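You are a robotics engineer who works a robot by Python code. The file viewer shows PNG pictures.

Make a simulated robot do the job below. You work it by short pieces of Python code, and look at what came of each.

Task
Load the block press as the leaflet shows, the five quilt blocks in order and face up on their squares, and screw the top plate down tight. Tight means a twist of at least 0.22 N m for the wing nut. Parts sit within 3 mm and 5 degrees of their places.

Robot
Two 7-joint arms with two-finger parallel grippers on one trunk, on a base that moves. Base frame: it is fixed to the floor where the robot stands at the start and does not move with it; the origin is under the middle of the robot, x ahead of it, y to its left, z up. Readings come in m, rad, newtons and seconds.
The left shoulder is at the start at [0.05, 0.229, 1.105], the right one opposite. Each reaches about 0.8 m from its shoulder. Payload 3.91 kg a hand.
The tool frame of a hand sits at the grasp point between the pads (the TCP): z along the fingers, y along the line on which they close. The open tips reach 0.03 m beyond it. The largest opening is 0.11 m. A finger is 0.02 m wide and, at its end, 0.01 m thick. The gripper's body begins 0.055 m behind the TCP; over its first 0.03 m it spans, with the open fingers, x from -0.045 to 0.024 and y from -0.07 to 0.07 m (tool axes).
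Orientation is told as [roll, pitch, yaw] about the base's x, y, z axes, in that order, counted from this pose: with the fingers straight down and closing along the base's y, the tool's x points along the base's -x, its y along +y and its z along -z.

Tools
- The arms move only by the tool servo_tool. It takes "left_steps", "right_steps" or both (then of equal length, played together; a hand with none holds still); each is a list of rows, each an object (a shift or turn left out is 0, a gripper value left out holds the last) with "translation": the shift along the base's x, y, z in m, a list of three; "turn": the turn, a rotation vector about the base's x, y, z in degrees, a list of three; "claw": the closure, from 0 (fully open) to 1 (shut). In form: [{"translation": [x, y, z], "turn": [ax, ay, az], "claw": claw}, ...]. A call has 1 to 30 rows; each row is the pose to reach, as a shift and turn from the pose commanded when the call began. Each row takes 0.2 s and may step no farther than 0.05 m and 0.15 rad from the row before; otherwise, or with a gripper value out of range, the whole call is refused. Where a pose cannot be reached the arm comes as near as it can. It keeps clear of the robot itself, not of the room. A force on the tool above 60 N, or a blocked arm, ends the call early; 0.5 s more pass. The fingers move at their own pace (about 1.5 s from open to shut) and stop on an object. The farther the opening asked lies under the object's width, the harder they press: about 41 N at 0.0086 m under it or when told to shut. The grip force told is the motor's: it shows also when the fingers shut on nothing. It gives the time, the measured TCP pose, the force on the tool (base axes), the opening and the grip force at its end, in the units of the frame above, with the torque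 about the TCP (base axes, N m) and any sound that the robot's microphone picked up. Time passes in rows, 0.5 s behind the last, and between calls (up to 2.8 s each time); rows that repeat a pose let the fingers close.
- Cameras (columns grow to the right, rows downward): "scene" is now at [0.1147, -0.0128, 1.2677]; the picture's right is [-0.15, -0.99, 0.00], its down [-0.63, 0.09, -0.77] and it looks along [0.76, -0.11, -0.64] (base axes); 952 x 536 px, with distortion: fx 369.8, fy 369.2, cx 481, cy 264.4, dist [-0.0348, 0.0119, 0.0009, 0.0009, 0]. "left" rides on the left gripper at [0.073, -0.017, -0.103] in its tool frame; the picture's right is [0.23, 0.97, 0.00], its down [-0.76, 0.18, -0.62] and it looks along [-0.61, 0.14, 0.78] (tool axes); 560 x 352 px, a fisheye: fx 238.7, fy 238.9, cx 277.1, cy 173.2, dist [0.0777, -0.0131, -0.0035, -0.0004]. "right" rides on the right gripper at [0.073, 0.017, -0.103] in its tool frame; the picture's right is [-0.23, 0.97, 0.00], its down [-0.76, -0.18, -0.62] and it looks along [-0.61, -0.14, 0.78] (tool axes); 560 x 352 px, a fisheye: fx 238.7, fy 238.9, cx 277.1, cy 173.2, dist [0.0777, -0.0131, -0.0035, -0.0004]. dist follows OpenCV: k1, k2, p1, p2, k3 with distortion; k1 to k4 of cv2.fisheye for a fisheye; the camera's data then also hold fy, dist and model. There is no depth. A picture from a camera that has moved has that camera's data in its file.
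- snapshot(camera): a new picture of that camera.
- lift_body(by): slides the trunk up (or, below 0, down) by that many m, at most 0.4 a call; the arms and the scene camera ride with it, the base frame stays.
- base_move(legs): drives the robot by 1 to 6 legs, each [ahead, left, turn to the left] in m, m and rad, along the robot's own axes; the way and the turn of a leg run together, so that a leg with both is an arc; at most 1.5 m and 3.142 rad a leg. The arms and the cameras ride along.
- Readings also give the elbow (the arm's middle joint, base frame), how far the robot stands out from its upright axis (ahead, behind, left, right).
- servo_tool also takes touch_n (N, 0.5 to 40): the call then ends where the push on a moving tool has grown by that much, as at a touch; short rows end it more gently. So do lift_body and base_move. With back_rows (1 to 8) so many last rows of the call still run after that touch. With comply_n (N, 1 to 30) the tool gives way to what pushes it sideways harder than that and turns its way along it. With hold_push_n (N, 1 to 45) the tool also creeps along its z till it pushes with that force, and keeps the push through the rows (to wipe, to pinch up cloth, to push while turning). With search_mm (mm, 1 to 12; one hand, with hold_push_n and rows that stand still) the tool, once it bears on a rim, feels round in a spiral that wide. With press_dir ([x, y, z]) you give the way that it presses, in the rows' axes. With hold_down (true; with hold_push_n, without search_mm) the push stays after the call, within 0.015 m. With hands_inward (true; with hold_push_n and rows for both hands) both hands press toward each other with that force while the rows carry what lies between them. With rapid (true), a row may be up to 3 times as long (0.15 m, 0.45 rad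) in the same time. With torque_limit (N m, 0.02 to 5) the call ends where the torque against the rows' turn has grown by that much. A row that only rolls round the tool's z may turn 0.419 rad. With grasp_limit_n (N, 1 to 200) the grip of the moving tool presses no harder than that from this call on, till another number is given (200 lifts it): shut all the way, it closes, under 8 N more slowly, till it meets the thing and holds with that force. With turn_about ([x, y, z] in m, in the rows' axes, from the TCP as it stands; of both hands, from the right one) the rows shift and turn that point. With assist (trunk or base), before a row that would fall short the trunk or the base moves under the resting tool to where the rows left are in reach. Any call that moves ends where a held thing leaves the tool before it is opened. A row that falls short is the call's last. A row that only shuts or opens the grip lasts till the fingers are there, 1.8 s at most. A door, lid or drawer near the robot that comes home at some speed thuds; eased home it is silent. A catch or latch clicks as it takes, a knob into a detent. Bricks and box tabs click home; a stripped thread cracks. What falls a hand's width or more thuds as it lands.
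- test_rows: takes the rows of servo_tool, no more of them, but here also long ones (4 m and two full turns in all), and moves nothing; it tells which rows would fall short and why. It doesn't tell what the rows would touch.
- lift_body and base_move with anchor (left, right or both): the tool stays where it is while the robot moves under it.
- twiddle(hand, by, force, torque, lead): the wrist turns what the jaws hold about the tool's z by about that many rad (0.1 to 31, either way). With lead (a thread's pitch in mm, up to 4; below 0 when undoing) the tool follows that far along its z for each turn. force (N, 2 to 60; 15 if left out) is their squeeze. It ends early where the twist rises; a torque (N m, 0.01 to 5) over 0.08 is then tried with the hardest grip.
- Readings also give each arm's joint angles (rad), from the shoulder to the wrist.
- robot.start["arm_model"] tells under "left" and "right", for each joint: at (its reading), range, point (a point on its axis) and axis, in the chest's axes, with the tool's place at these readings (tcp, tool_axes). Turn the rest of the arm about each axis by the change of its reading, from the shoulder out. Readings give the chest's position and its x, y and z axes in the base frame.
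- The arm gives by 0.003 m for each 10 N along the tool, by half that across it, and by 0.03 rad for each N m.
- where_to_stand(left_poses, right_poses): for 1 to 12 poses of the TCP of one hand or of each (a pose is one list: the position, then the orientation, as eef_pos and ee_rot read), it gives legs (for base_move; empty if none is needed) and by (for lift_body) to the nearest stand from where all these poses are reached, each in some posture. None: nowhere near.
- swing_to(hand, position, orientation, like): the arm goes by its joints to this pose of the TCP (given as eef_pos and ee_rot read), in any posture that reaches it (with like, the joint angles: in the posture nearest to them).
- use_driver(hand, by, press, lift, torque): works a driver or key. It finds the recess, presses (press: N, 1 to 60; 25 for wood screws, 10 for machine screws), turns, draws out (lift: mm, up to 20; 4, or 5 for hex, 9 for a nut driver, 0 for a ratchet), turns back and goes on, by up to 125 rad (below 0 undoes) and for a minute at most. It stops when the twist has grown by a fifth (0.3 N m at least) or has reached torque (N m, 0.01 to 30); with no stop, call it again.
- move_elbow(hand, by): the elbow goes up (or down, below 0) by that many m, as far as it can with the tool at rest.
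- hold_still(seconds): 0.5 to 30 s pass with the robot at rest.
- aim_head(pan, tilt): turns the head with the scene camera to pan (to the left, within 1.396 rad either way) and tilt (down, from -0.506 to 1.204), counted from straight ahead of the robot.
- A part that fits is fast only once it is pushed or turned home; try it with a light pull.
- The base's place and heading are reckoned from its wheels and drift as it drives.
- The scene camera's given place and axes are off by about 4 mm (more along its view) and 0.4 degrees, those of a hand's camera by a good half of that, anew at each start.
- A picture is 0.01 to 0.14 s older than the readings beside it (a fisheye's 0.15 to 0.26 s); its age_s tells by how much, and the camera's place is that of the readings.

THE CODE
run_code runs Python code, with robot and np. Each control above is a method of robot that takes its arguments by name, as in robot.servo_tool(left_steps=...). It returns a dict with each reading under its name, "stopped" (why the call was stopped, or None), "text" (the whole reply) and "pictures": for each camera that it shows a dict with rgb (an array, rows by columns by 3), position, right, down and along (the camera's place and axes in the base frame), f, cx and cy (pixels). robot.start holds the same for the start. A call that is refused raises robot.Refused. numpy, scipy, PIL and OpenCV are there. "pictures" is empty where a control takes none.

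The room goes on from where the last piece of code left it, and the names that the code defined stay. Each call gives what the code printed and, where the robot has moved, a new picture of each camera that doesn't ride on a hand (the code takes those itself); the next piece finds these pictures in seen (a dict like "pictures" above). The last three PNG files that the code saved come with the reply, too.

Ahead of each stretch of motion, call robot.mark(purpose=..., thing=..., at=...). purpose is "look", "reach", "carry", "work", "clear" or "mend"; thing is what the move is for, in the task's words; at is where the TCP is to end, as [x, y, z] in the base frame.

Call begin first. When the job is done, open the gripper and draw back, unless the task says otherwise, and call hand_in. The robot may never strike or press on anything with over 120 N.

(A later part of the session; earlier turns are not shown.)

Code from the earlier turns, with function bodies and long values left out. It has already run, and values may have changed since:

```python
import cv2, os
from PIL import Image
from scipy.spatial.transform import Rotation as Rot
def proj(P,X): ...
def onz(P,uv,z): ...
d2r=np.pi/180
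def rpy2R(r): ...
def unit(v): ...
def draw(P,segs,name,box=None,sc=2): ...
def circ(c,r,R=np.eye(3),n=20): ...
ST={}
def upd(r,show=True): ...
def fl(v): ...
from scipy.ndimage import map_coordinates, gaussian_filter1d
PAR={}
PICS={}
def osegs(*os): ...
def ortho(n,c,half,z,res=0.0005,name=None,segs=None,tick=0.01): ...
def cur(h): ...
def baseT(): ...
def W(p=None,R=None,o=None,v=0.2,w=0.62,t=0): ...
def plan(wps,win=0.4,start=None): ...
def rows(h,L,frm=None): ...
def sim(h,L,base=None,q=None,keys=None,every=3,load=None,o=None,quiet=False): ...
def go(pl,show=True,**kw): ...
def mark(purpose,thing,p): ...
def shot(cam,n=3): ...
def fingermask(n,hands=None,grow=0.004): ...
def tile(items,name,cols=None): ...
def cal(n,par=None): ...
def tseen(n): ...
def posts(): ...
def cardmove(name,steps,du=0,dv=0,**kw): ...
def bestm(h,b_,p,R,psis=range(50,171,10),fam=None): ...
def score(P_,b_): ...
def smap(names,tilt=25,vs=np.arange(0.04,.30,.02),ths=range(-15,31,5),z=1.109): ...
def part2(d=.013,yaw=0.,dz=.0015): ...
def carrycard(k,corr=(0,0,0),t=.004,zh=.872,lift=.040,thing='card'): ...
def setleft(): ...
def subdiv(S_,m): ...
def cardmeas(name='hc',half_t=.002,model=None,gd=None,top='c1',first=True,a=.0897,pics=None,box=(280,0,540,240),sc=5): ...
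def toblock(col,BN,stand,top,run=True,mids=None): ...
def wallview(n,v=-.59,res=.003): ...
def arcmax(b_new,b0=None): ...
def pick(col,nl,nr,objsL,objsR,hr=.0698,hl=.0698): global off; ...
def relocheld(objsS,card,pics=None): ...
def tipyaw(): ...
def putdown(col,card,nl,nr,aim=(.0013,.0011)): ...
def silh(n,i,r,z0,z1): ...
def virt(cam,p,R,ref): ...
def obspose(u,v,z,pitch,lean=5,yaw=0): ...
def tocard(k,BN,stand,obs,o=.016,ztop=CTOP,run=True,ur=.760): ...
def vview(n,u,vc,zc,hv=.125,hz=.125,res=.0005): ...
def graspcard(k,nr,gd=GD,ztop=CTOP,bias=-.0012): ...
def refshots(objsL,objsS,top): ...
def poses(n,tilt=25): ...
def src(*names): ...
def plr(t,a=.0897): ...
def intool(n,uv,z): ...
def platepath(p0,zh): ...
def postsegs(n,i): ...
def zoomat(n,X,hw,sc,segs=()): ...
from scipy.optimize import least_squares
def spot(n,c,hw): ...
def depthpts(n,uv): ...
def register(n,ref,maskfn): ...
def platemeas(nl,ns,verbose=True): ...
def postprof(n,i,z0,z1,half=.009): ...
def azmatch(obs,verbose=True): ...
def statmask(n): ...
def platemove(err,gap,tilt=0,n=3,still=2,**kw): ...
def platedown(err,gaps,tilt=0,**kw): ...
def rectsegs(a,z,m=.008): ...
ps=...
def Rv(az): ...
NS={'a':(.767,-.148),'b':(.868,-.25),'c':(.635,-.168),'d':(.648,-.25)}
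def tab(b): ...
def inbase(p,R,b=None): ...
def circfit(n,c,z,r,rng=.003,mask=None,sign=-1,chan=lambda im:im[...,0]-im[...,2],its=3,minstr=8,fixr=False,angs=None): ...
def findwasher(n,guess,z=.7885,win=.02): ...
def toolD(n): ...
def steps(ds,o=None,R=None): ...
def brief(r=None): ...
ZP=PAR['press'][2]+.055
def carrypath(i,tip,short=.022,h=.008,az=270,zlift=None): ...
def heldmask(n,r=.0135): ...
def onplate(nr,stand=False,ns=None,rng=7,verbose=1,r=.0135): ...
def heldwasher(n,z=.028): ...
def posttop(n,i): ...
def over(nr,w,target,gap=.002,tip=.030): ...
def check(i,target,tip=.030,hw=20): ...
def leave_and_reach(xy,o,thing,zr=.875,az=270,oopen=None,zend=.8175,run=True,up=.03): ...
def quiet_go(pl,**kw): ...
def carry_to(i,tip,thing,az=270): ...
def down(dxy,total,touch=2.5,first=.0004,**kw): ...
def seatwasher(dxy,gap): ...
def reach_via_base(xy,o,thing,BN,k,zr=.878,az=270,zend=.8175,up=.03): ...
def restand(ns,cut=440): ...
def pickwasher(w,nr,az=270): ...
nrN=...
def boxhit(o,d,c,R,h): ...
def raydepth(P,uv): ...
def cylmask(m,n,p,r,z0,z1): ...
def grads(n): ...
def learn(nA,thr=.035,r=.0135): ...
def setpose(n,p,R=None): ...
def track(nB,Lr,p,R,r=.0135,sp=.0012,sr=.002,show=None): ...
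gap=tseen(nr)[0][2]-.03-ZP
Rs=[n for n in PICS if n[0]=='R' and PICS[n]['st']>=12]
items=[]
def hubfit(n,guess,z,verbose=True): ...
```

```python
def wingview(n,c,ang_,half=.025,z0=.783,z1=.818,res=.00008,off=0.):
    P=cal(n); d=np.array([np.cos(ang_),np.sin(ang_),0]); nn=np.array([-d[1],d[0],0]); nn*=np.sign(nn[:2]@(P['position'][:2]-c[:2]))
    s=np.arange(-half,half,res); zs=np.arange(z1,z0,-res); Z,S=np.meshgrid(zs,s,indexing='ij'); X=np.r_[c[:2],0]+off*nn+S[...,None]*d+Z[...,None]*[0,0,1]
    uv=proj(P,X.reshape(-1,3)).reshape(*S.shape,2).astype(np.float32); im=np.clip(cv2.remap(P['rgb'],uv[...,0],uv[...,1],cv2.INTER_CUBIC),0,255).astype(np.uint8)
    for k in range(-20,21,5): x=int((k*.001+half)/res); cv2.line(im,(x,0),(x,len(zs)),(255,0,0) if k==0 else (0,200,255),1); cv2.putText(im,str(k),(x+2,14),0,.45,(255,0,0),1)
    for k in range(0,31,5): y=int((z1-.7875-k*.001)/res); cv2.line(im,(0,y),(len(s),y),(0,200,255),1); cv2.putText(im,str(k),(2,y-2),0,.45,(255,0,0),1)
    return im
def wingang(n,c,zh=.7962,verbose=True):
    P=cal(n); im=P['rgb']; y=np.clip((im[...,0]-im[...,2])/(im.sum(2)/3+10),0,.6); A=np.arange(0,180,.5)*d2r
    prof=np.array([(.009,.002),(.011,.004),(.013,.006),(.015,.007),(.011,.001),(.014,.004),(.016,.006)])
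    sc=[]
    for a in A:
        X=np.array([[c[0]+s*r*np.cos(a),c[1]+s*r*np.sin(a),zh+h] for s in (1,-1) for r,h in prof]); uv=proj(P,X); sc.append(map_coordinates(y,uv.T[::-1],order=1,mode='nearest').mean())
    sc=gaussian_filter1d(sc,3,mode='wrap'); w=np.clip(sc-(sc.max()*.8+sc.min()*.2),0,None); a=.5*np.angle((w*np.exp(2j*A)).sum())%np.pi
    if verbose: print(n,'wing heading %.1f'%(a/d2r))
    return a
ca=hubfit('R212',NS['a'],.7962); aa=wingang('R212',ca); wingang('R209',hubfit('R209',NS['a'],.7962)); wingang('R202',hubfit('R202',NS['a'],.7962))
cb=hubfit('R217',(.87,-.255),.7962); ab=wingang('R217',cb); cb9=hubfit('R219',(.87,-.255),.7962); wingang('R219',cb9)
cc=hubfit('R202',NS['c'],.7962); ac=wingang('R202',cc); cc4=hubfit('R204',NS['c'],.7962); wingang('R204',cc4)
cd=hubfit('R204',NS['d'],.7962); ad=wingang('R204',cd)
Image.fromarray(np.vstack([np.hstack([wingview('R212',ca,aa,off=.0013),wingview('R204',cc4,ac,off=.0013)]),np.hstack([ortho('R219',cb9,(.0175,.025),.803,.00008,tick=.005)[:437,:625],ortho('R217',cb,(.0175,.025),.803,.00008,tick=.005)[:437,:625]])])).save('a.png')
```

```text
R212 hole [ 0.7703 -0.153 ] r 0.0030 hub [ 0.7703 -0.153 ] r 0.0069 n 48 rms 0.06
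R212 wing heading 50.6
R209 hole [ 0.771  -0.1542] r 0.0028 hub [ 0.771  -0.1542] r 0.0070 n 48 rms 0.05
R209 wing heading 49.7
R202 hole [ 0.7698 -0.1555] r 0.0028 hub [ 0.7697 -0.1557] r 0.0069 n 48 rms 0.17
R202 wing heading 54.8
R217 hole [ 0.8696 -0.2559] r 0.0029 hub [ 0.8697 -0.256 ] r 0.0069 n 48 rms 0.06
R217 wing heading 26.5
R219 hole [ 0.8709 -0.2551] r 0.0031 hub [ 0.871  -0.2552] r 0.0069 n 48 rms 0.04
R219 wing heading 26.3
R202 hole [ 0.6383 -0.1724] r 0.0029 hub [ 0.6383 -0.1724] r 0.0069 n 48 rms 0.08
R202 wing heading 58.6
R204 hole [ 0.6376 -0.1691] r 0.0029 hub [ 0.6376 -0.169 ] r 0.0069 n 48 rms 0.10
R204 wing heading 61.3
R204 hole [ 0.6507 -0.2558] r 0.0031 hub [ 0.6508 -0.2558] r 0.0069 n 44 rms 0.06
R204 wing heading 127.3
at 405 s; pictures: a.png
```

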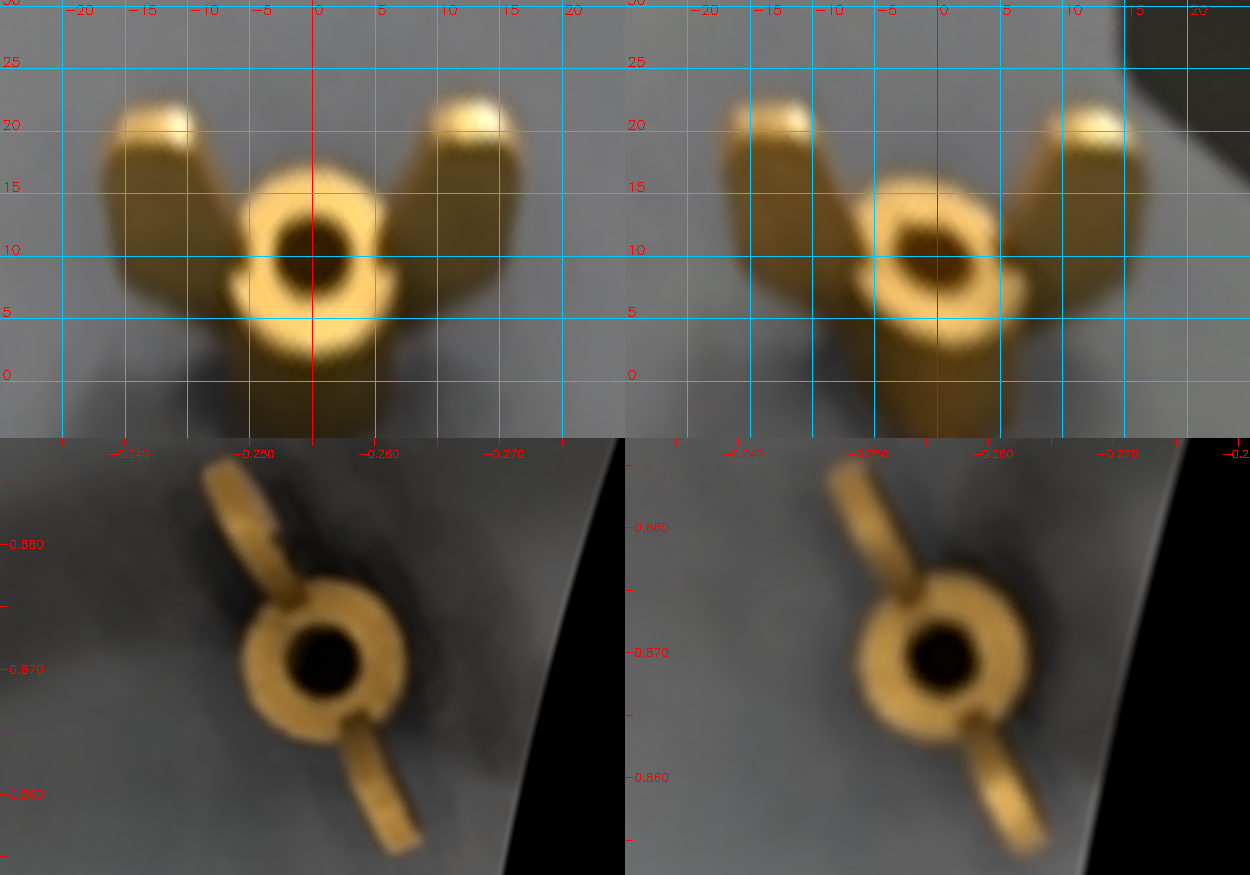

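```python
NS={'a':(.771,-.154),'b':(.870,-.2555),'c':(.638,-.171),'d':(.650,-.256)}; NA={'a':230.,'b':206.5,'c':240.,'d':307.}
b=baseT(); SA2=(.1325,.060,b[2]+.02,b[3])
for nm,p,az in (('Nb',np.r_[NS['b'],.818],206.5),('P0',np.r_[posts()[0][:2],.885],290),('P0',np.r_[posts()[0][:2],.885],110)): print(nm,bestm('right',SA2,p,Rv(az),psis=range(40,141,10)))
mark('clear','washer',cur('right')[0]+[0,0,.03]); r=quiet_go({'right':steps([(0,0,0)],o=.030)}); brief()
r=reach_via_base(NS['b'],.028,'wing nut',SA2,14,az=NA['b'])
nr=shot('right',4); fingermask(nr); ns=shot('scene',4)
restand(ns,cut=430)
cb=hubfit(nr,NS['b'],.7962); ab=wingang(nr,cb)
draw(cal(nr),circ([*cb,.7962],.0068),'r.png',None,2)
```

```text
Nb (np.float64(0.464650159232352), np.float64(0.5836324582749811), 110, array([ 2.4045,  2.0157, -2.101 ,  0.7352,  1.1697, -1.4931, -0.564 ]))
P0 (np.float64(0.6490310193044753), np.float64(0.4617755436990854), 80, array([ 1.6546,  1.2232, -1.8627,  1.5603,  1.6022, -1.3581, -0.5203]))
P0 (np.float64(0.40137548854559313), np.float64(0.4617755436990854), 100, array([ 0.979 ,  1.1847, -0.9759,  1.5603,  1.3586, -1.6058,  2.5988]))
t 406.0 [0.7334 0.2445 0.8738] tilt [0.4  0.46] F [0.2, -0.2, -1.0] T [0.0, 0.01, 0.0] open 0.0301 grip 0.1 | None ['right_mean force: [0.15, 0.2, -0.14]']
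right 16 rows; margin 0.47 dmax 0.574 {'leaf': (0.383, 0), 'wall': (0.081, 15), 'rwall': (0.305, 15), 'table': (0.061, 15), 'press': (0.008, 0), 'post0': (0.006, 0), 'post1': (0.14, 0), 'post2': (0.184, 0), 'post3': (0.119, 0), 'rails': (0.059, 8)}
every row is in reach arc 0.1325107050289623
t 409.6 [ 0.8592 -0.2269  0.879 ] tilt [-0.23  0.08] F [-0.1, -0.3, 0.5] T [-0.03, -0.01, -0.03] open 0.0281 grip 0.1 | None []
leg [-0.0313 -0.023   0.0222]
t 410.8 stopped: None base [0.1456, 0.0529, 0.966] chest z 1.136
  left [0.178  0.5409 0.9996] [   0.4   22.  -125. ] F [-0.3, 0.1, -0.6] T [-0.03, 0.0, 0.06] open 0.0 grip 31.7 
     q [1.663, 1.162, -1.531, 2.232, -1.798, 1.457, 1.075] psi 91
  right [ 0.8449 -0.3404  0.8786] [ 0.1  0.2 20.6] F [-0.3, -0.2, 0.2] T [0.04, 0.01, -0.03] open 0.0281 grip 0.0 
     q [1.054, 1.873, -1.77, 0.834, 2.183, -1.194, -0.571] psi 50
  >> stops so far: 2
base T [0.1328 0.063  1.0719 1.136 ]
st14 [-0.0039 -0.0028 -0.0053] +- [0.0014 0.0024 0.0032]
e_S225 [ 0.     -0.      0.0001  0.0008  0.0003  0.0001] +- [0.0007 0.0007 0.0006 0.0013]
{}
[0.134  0.0626 1.0741 1.136 ]
R224 hole [ 0.8703 -0.253 ] r 0.0028 hub [ 0.8701 -0.253 ] r 0.0069 n 48 rms 0.13
R224 wing heading 25.9
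at 411 s; pictures: scene, r.png
```

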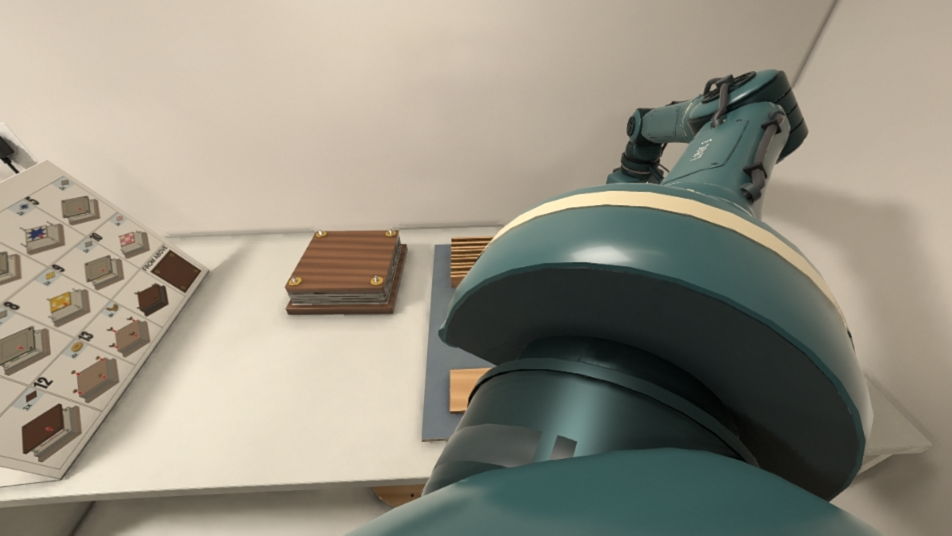

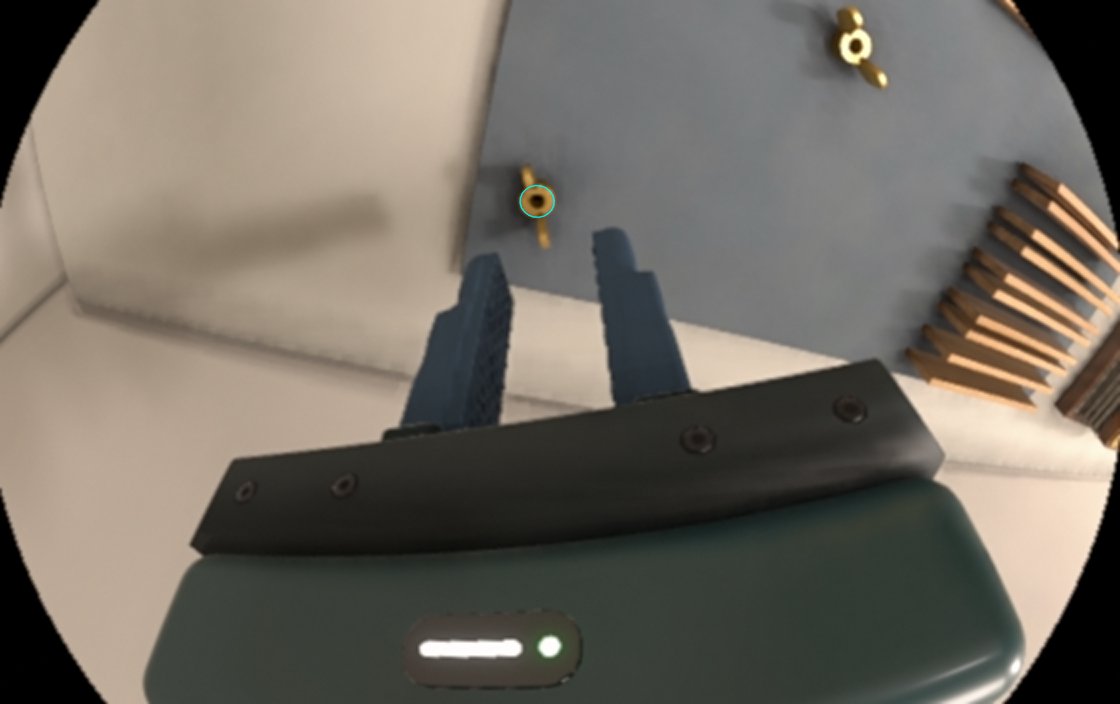

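```python
HT=.009
def nutintool(n,zt,guess=(0,0),verbose=True):
    pt,Rt=tseen(n); c0=pt+Rt@[guess[0],guess[1],zt]; ch=lambda im:im[...,1]+im[...,0]-im[...,2]
    c=hubfit(n,c0[:2],c0[2],verbose=False); az=np.arctan2(Rt[1,0],Rt[0,0]); h=circfit(n,c,c0[2],.003,.0015,sign=1,chan=ch); o=circfit(n,c,c0[2],.0068,.0015,chan=ch)
    x=Rt.T@(np.r_[h[0],c0[2]]-pt); xo=Rt.T@(np.r_[o[0],c0[2]]-pt) if o else None
    if verbose: print('nut in tool',(x*1000).round(2),'r %.2f'%(h[1]*1000),'hub',o and ((xo[:2]*1000).round(2),round(o[1]*1000,2),o[2]))
    return x,np.r_[h[0],c0[2]]
def tonut(c,a,nr,az):
    az=az+((a/d2r-az+90)%180-90); g=np.r_[c,.7875+.030]-toolD(nr)*[1,1,0]+[0,0,.0007]
    pl=plan({'right':[W(g+[0,0,.03],Rv(az),v=.12),W(g+[0,0,.0045],v=.08),W(t=.2)]},win=.3); sim('right',pl['right'],quiet=True)
    tx=robot.test_rows(right_steps=rows('right',pl['right']))['text']
    if 'every row' not in tx: print(tx); return
    mark('reach','wing nut',g); r=quiet_go(pl); brief(); n=shot('right',4)
    x,cw=nutintool(n,.030-HT+.0045); d=(tseen(n)[1]@[x[0],x[1],0])[:2]; print('offset',d.round(4))
    if r['stopped'] or np.abs(d).max()>.005: return
    r=quiet_go({'right':steps([(*d,-z) for z in (.0012,.0028,.004,.005,.006,.007,.008)])},touch_n=2.5); brief()
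    n=shot('right',6); x,cw=nutintool(n,.030-HT); a2=wingang(n,cw,cw[2]); Rt=tseen(n)[1]; print('tool heading %.1f'%(np.arctan2(Rt[1,0],Rt[0,0])/d2r%180))
    draw(cal(n),circ(cw,.0068)+circ(cw,.003,n=12),'r.png',(220,80,340,190),7); return x,n
x,n=tonut(cb,ab,nr,NA['b'])
```

```text
right 6 rows; margin 0.43 dmax 0.584 {'leaf': (0.658, 0), 'wall': (0.067, 0), 'rwall': (0.277, 2), 'table': (0.006, 4), 'press': (0.421, 4), 'post0': (0.451, 5), 'post1': (0.556, 3), 'post2': (0.588, 0), 'post3': (0.439, 5), 'rails': (0.195, 4)}
t 412.0 [ 0.8696 -0.2545  0.8227] tilt [-0.26  0.  ] F [0.1, 0.2, 0.3] T [-0.01, 0.0, 0.02] open 0.0281 grip 0.1 | None []
nut in tool [ 1.76 -0.94 25.51] r 3.05 hub (array([ 1.78, -1.03]), np.float64(6.71), 45)
offset [-0.0012 -0.0016]
t 413.7 [ 0.8677 -0.2578  0.8178] tilt [-0.26  0.  ] F [0.0, -0.5, -1.0] T [0.0, -0.02, 0.01] open 0.0281 grip 0.1 | stopped in row 6 (right hand): the force on the tool changed by as much as was asked; the commanded pose now lies on the row's line, as far along as the tool got []
nut in tool [-1.49  0.27 21.  ] r 3.21 hub (array([-1.35,  0.22]), np.float64(6.93), 44)
R227 wing heading 25.2
tool heading 25.9
at 414 s; pictures: scene, r.png
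```

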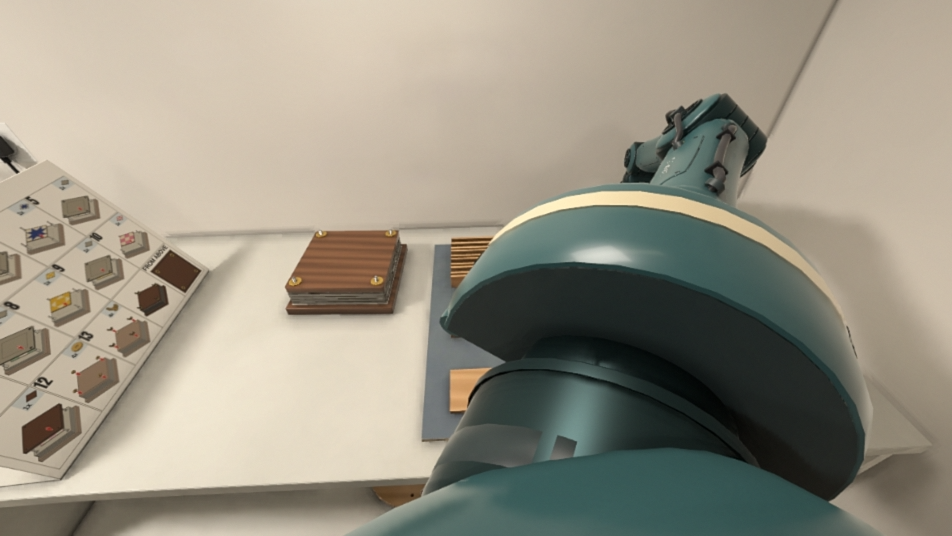

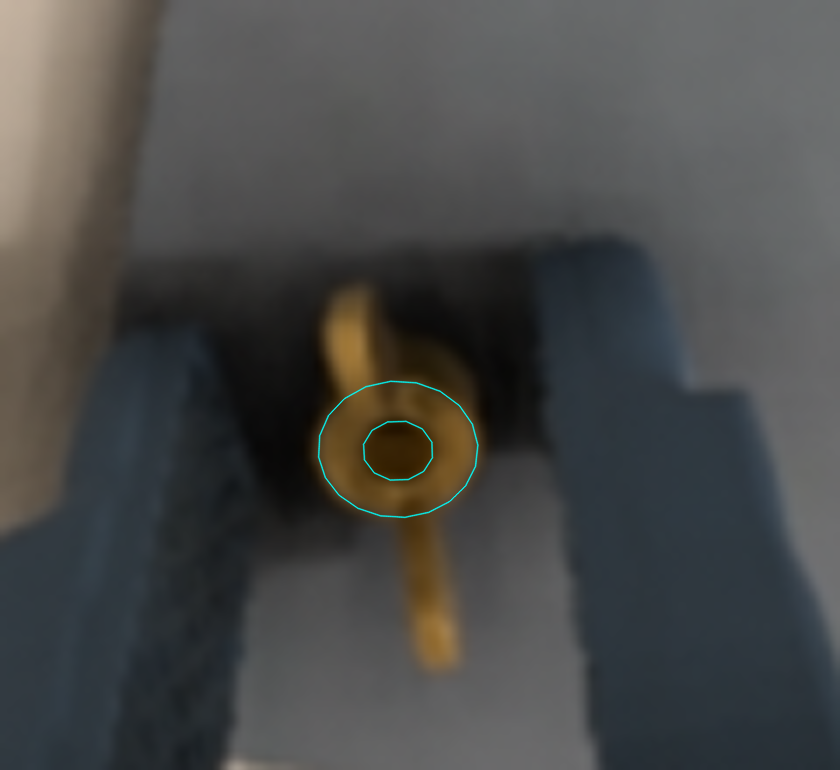

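```python
def gripnut(x,n):
    d=tseen(n)[1]@[x[0],x[1],0]; d[2]=.0003
    r=quiet_go({'right':steps([d,d])+steps([d],o=0.)},grasp_limit_n=30); brief()
    n=shot('right',8); x,cw=nutintool(n,.0303-HT); draw(cal(n),circ(cw,.0068)+circ(cw,.003,n=12),'r.png',(220,80,340,190),7); return x,n
xn,n=gripnut(x*.93,n)
```

```text
t 415.1 [ 0.8695 -0.2542  0.818 ] tilt [-0.1  -0.18] F [-0.2, 1.0, 0.2] T [-0.01, -0.01, 0.0] open 0.013 grip 25.8 | None ['right_mean force: [0.04, -0.16, 0.32]']
nut in tool [ 8.66 -5.79 21.34] r 2.27 hub (array([ 10.74, -13.97]), np.float64(14.05), 8)
at 415 s; pictures: scene, r.png
```

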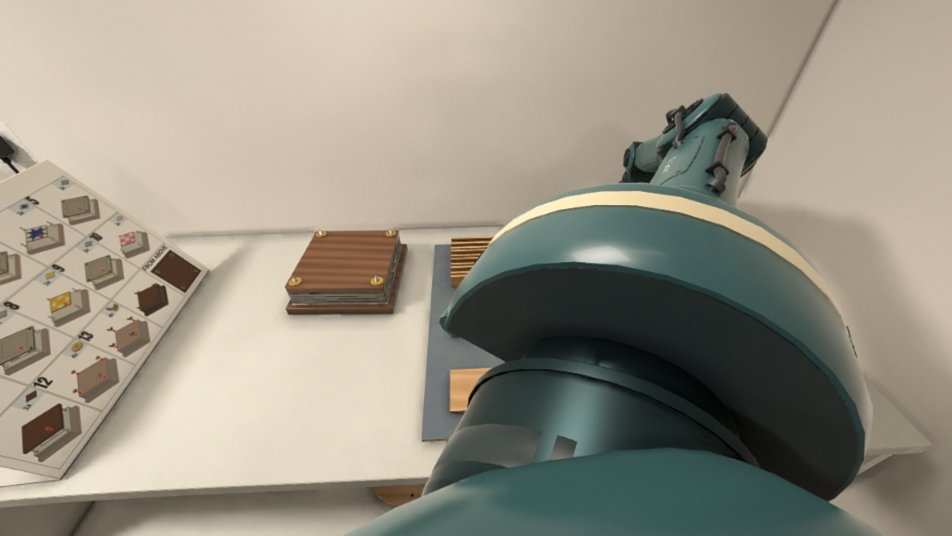

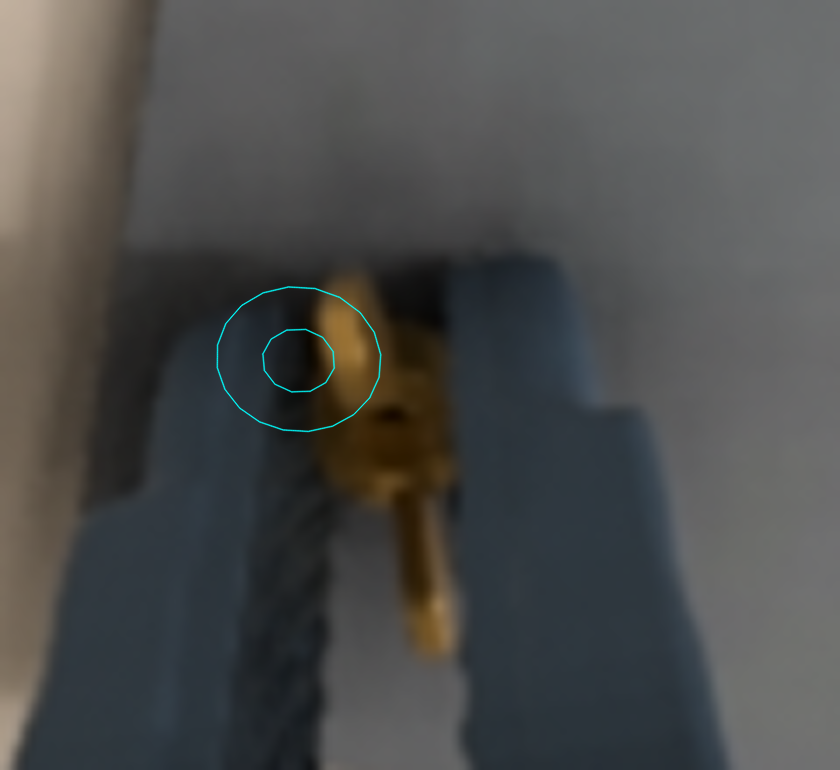

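```python
ZT=.8855   # TCP reading at which the fingertips are level with the post tips
def carrynut(i,az=290,h=.026,off=(0,0)):
    p,R=cur('right'); Rn=Rv(az); e=np.r_[posts()[i][:2]+off,ZT+h]; dv=unit((e-p)[:2])
    pl=plan({'right':[W(p+[0,0,.028],v=.1),W(np.r_[p[:2]+dv*.025,.885],v=.18),W(np.r_[p[:2]+.5*(e-p)[:2],.922],Rot.from_rotvec(.6*Rot.from_matrix(Rn@R.T).as_rotvec()).as_matrix()@R,v=.22),W(np.r_[e[:2]-dv*.03,e[2]+.008],Rn,v=.22),W(e,v=.1),W(t=.45)]})
    sim('right',pl['right'],quiet=True); tx=robot.test_rows(right_steps=rows('right',pl['right'][:30]))['text']
    if 'every row' not in tx: print(tx); return
    mark('carry','wing nut',np.r_[posts()[i][:2],ZT-.002]); r=go(pl,show=False); brief(); print('q',ST['right_joint angles'],ST["right joints allow a turn about the tool's z of"]); return shot('right',8)
nr=carrynut(0,off=(-.001,.002))
draw(cal(nr),osegs('plate','rim')+ps,'r.png',None,2); draw(cal(nr),[],'b.png',(220,60,340,190),7)
```

```text
right 21 rows; margin 0.29 dmax 0.582 {'leaf': (0.38, 20), 'wall': (0.07, 0), 'rwall': (0.278, 0), 'table': (0.007, 0), 'press': (0.04, 20), 'post0': (0.029, 20), 'post1': (0.132, 20), 'post2': (0.188, 18), 'post3': (0.126, 15), 'rails': (0.069, 9)}
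t 419.3 [0.7366 0.253  0.912 ] tilt [-0.15  0.07] F [-1.0, -1.0, -0.1] T [-0.04, -0.02, 0.02] open 0.013 grip 25.3 | None ['right_mean force: [0.07, 0.22, -0.6]']
q [1.054, 1.222, -1.019, 1.59, 1.405, -1.632, -0.529] [3.491, -2.443]
at 419 s; pictures: scene, r.png, b.png
```

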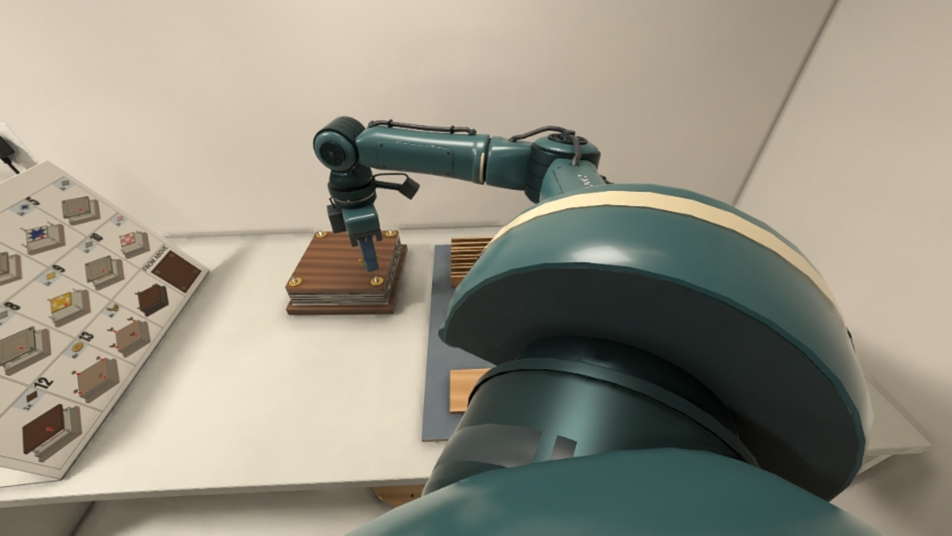

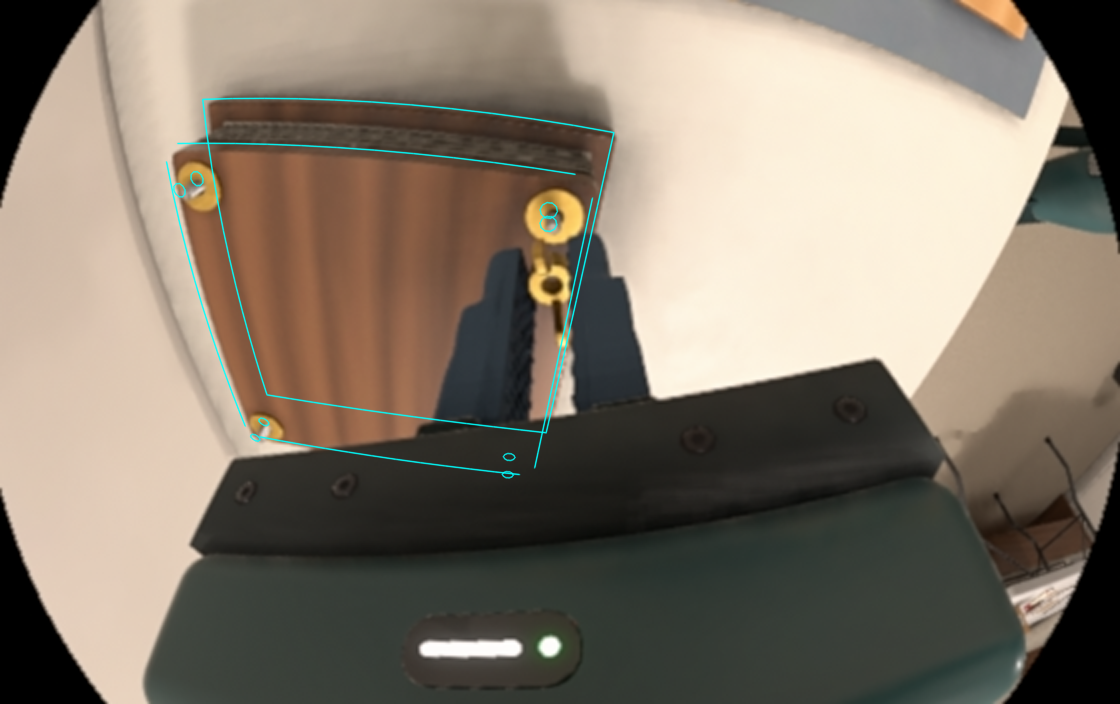

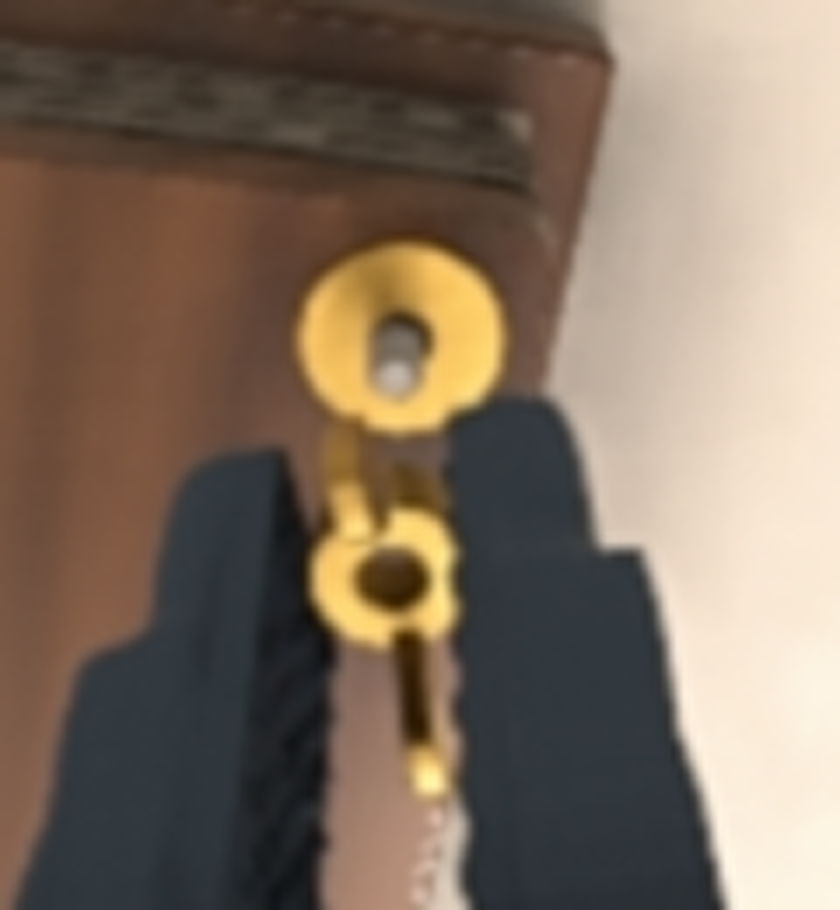

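```python
ZW=.8426
def nutmask(n):
    m=fingermask(n,grow=.002).copy(); pt,Rt=tseen(n)
    cv2.fillConvexPoly(m,cv2.convexHull(proj(cal(n),np.array([pt+Rt@[x,y,z] for x in (-.018,.018) for y in (-.003,.003) for z in (.008,.026)]+[pt+Rt@[x,y,.031] for x in (-.008,.008) for y in (-.008,.008)])).astype(np.int32)),1); PICS[n]['hmask']=m; return m
ych=lambda im:im[...,1]-im[...,2]+.5*(im[...,0]-im[...,2])
def washerpix(n,i,m,rng=.006):
    P=cal(n); uv=proj(P,np.r_[posts()[i][:2],ZW])[0]
    if not(12<uv[0]<548 and 8<uv[1]<340) or m[int(uv[1]),int(uv[0])]: return None
    o=circfit(n,posts()[i],ZW,.011,rng,mask=m,chan=ych,its=4,minstr=10,fixr=True)
    if o is None or o[2]<20 or o[3]>.3: return None
    o2=circfit(n,o[0],ZW,.011,.002,mask=m,chan=ych,minstr=10)
    return proj(P,np.r_[o[0],ZW])[0],o2[1],o[2]
def onwashers(n,verbose=True):
    m=nutmask(n); e0=np.zeros(6); sg=np.array([.003,.003,.0015,.002,.002,.004])
    for it in range(3):
        obs={i:washerpix(n,i,m,(.006,.003,.002)[it]) for i in range(4)}; obs={i:o for i,o in obs.items() if o}
        def f(e):
            PAR['e_'+n][:]=e; P=cal(n); return np.r_[np.concatenate([(proj(P,np.r_[posts()[i][:2],ZW])[0]-o[0])/.4 for i,o in obs.items()]),(e-e0)/sg]
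        r=least_squares(f,PAR['e_'+n].copy(),x_scale=sg); res=f(r.x)
    if verbose: print('washers',{i:(round(o[1]*1000,2),o[2]) for i,o in obs.items()},'res',(res[:-6]*.4).round(2),'D',(toolD(n)*1000).round(1),'tilt',np.degrees(tseen(n)[1][:2,2]).round(2))
onwashers(nr)
pt0=posttop(nr,0); xn,cn=nutintool(nr,.0303-HT)
pt,Rt=tseen(nr); nb=pt+Rt@[xn[0],xn[1],.0303]; print('nut bottom',nb.round(4),'to post (mm)',((np.r_[pt0,ZP]-nb)*1000).round(2))
tile([zoomat(nr,posts()[0]+[0,0,.049],20,14,circ(np.r_[pt0,ZP],.0022,n=12)+circ(np.r_[posts()[0][:2],ZW],.011)),zoomat(nr,cn,20,14,circ(cn,.0068)+circ(nb,.0068))],'b.png')
```

```text
washers {0: (np.float64(11.0), 27), 2: (np.float64(11.0), 40), 3: (np.float64(11.08), 44)} res [-0.25  0.38  0.42  0.23 -0.12 -0.66] D [ 0.6 -0.8 -1. ] tilt [-0.19  0.11]
post top [ 0.5  -0.45] (np.float64(0.0015978185991639552), 48, np.float64(0.04408573655567206))
nut in tool [-0.48  0.03 21.3 ] r 3.16 hub (array([-0.45, -0.18]), np.float64(6.77), 48)
nut bottom [0.7369 0.2527 0.8807] to post (mm) [  0.04  -1.98 -28.  ]
at 419 s; pictures: b.png
```

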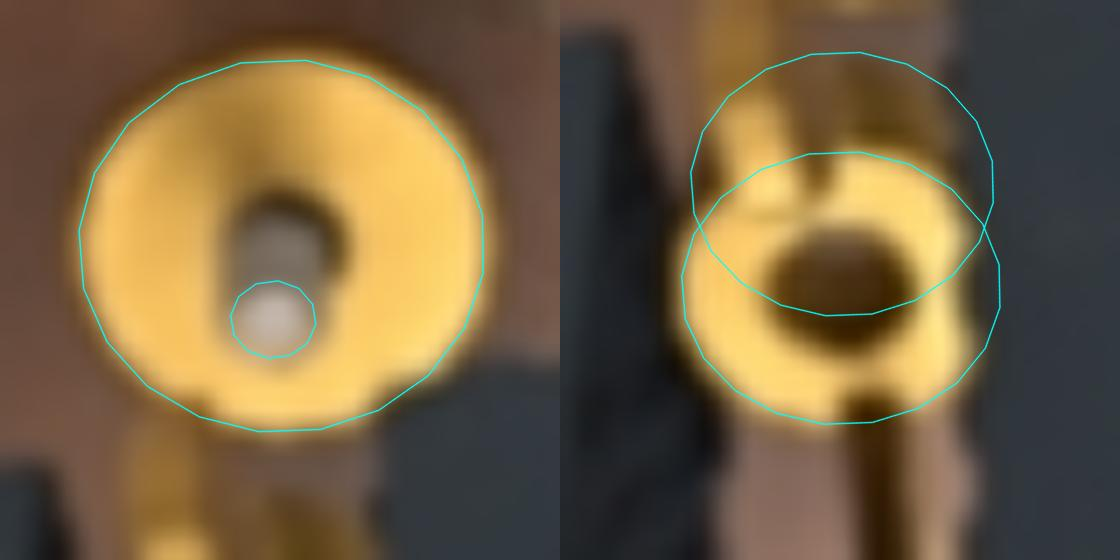

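```python
HT=.008
def nutover(nr,pt_,xn,bias=.0018,gap=.0028):
    pt,Rt=tseen(nr); P=cal(nr); uv=proj(P,np.r_[pt_,ZP]); tgt=onz(P,uv,ZP+bias)[0]; nb=pt+Rt@[xn[0],xn[1],.0303]; d=tgt+[0,0,gap]-nb
    Lr=learn(nr); p,R=cur('right')
    pl=plan({'right':[W(p+d*[1,1,.6],v=.07),W(p+d,v=.04),W(t=.35)]},win=.3); r=quiet_go(pl); print('asked',(d*1000).round(2)); brief()
    n=shot('right',8); nutmask(n); track(n,Lr,pt+d,Rt,show='r.png'); pt2,Rt2=tseen(n); nb=pt2+Rt2@[xn[0],xn[1],.0303]; print('nut - post (mm)',((nb-tgt)*1000).round(2))
    tile([zoomat(n,tgt,26,11,circ(tgt,.0022,n=12)+circ(np.r_[tgt[:2],ZW+bias],.011)+circ(nb,.0068)),zoomat(n,tgt,26,11)],'b.png'); return n,nb-tgt,tgt,Lr
xn,cn=nutintool(nr,.0303-HT)
n,e,tgt0,Lr=nutover(nr,pt0,xn)
```

```text
nut in tool [-1.07 -0.11 22.3 ] r 3.19 hub (array([-1.04, -0.32]), np.float64(6.83), 48)
asked [  0.2   -3.39 -23.4 ]
t 420.6 [0.737  0.2484 0.8888] tilt [-0.15  0.07] F [0.3, 0.1, 0.3] T [0.01, 0.01, -0.01] open 0.013 grip 25.9 | None ['right_mean force: [0.19, 0.11, -0.2]']
 track 1741 of 2388 med 0.21 vs commanded (mm) [0.68 0.65 0.57] rot [ 0.1 -0.  -0.2]
nut - post (mm) [0.68 0.65 3.37]
at 421 s; pictures: scene, r.png, b.png
```

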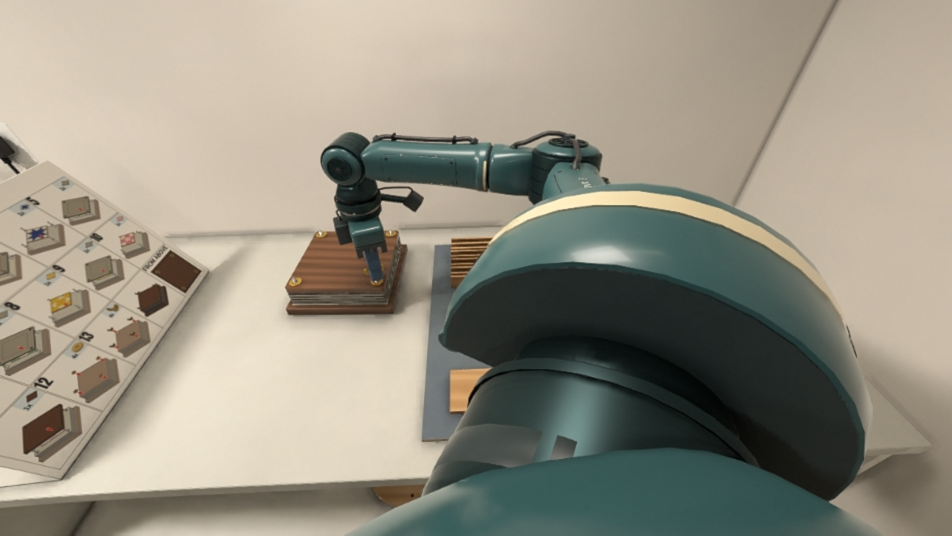

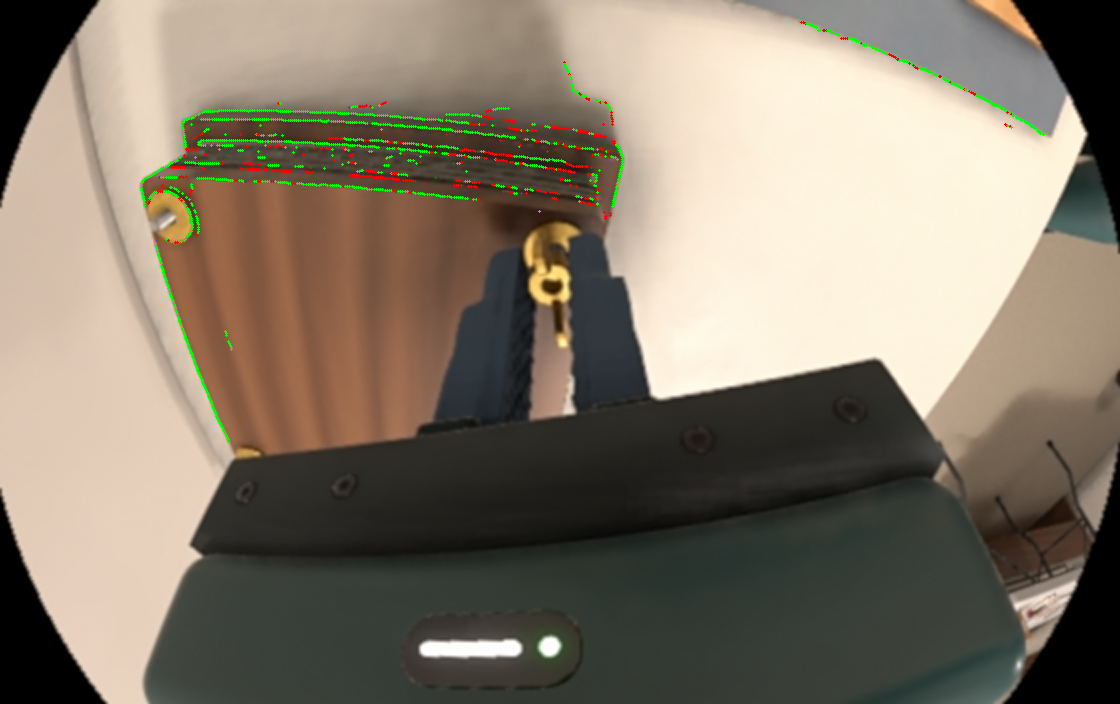

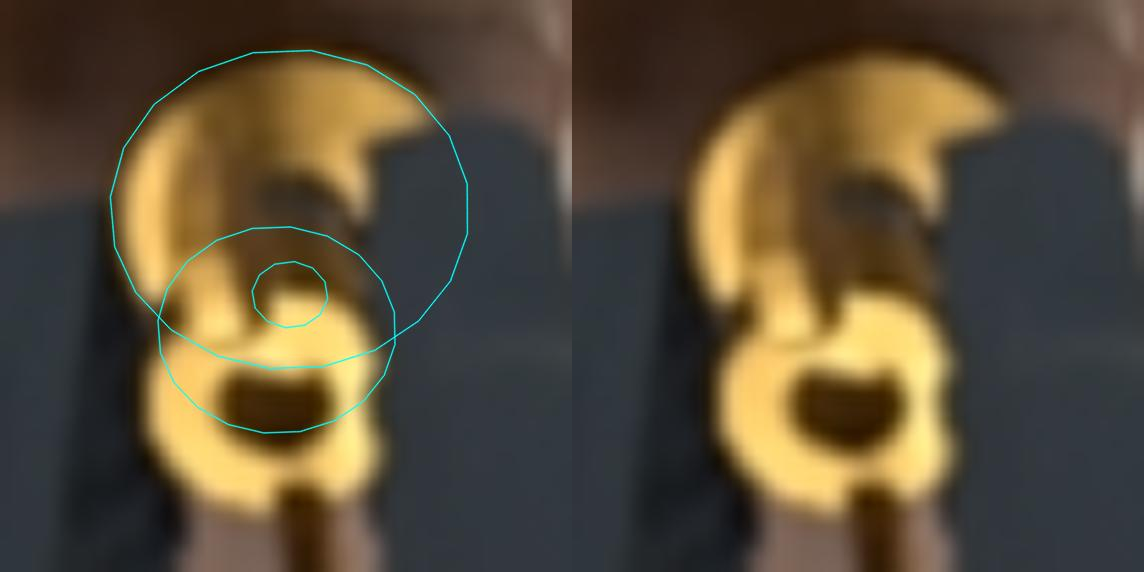

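```python
def relook(nprev,Lr,d,tgt,xn,bias=.0018,r=.0135):
    pt,Rt=tseen(nprev); n=shot('right',8); nutmask(n); track(n,Lr,pt+d,Rt); pt2,Rt2=tseen(n); nb=pt2+Rt2@[xn[0],xn[1],.0303]; print('nut - post (mm)',((nb-tgt)*1000).round(2))
    tile([zoomat(n,tgt,26,11,circ(tgt,.0022,n=12)+circ(np.r_[tgt[:2],ZW+bias],.011)+circ(nb,.0068)),zoomat(n,tgt,26,11)],'b.png'); return n,nb-tgt
dz=down(-e[:2],.009,touch=4)
n2,e2=relook(n,Lr,np.r_[-e[:2],-dz],tgt0,xn)
```

```text
went [-1.5 -0.4 -6.8]
t 422.6 [0.7355 0.2481 0.882 ] tilt [-0.04  0.11] F [0.0, 1.0, 0.1] T [0.06, -0.04, -0.01] open 0.013 grip 25.2 | stopped in row 7 (right hand): the force on the tool changed by as much as was asked; the commanded pose now lies on the row's line, as far along as the tool got []
 track 1544 of 2388 med 0.23 vs commanded (mm) [-0.04  0.53 -0.76] rot [1.2 0.6 0.1]
nut - post (mm) [-0.06  0.56 -4.19]
at 423 s; pictures: scene, b.png
```

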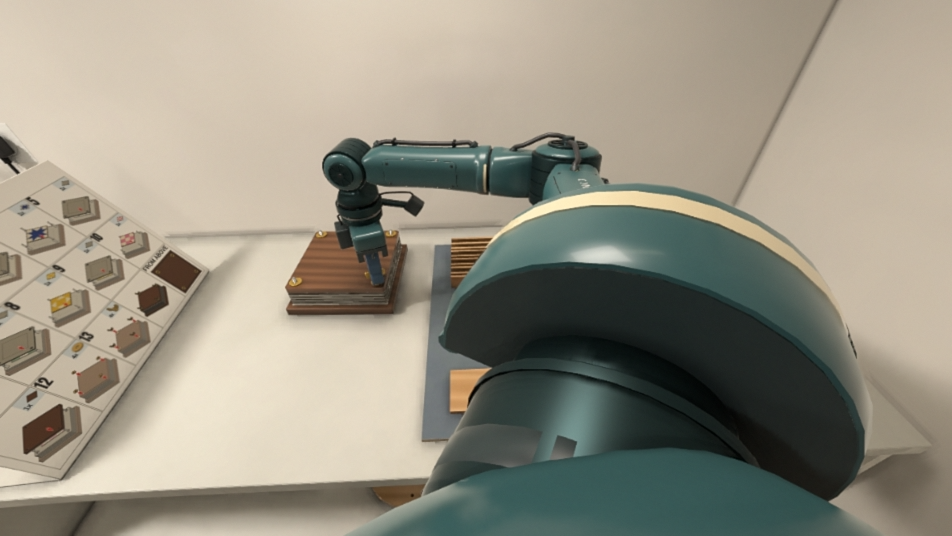

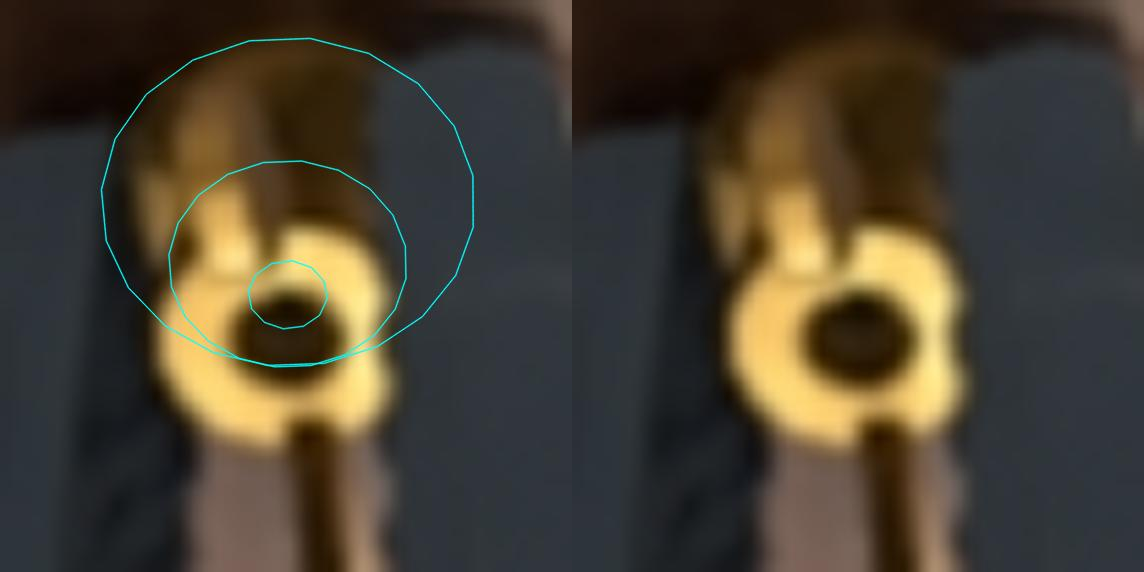

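```python
def zax(): return rpy2R(ST['right_ee_rot'])[:,2]
def rollrows(total,n,dz=0.,z=None,ease=True):
    z=zax() if z is None else z; s=np.arange(1,n+1)/n
    return [{'translation':fl([0,0,-dz*k]),'turn':fl(z*np.degrees(total)*k)} for k in s]
def tail(r): print([l for l in r['text'].split('\n') if not l.startswith(('clock','left','right_e','right_w','right_o','right_g','right_j','trunk','robot x','stands','chest','head','stops so'))])
Ro=rpy2R(ST['right_ee_rot']); ta=fl(Ro@[xn[0],0,0]); rws=rollrows(np.pi,12,z=np.array([0,0,-1.]))
print(robot.test_rows(right_steps=rws)['text'])
mark('work','wing nut',np.r_[posts()[0][:2],.877]); z0=cur('right')[0][2]
r=upd(robot.servo_tool(right_steps=rws,turn_about=ta,hold_push_n=4,torque_limit=.15),False); brief(); tail(r); print('dz',cur('right')[0][2]-z0,ST['right_joint angles'])
n3=shot('right',8); draw(cal(n3),osegs('plate')+ps,'r.png',None,2); draw(cal(n3),[],'b.png',(230,90,330,190),8)
```

```text
every row is in reach
t 425.5 [0.7339 0.2507 0.8811] tilt [0.23 0.21] F [1.5, 1.1, 4.8] T [0.08, -0.05, 0.0] open 0.013 grip 25.9 | None []
["right joints allow a turn about the tool's z of: [0.349, -5.585]"]
dz -0.0009000000000000119 [0.841, 1.176, -0.827, 1.585, 1.311, -1.623, 2.597]
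at 425 s; pictures: scene, r.png, b.png
```

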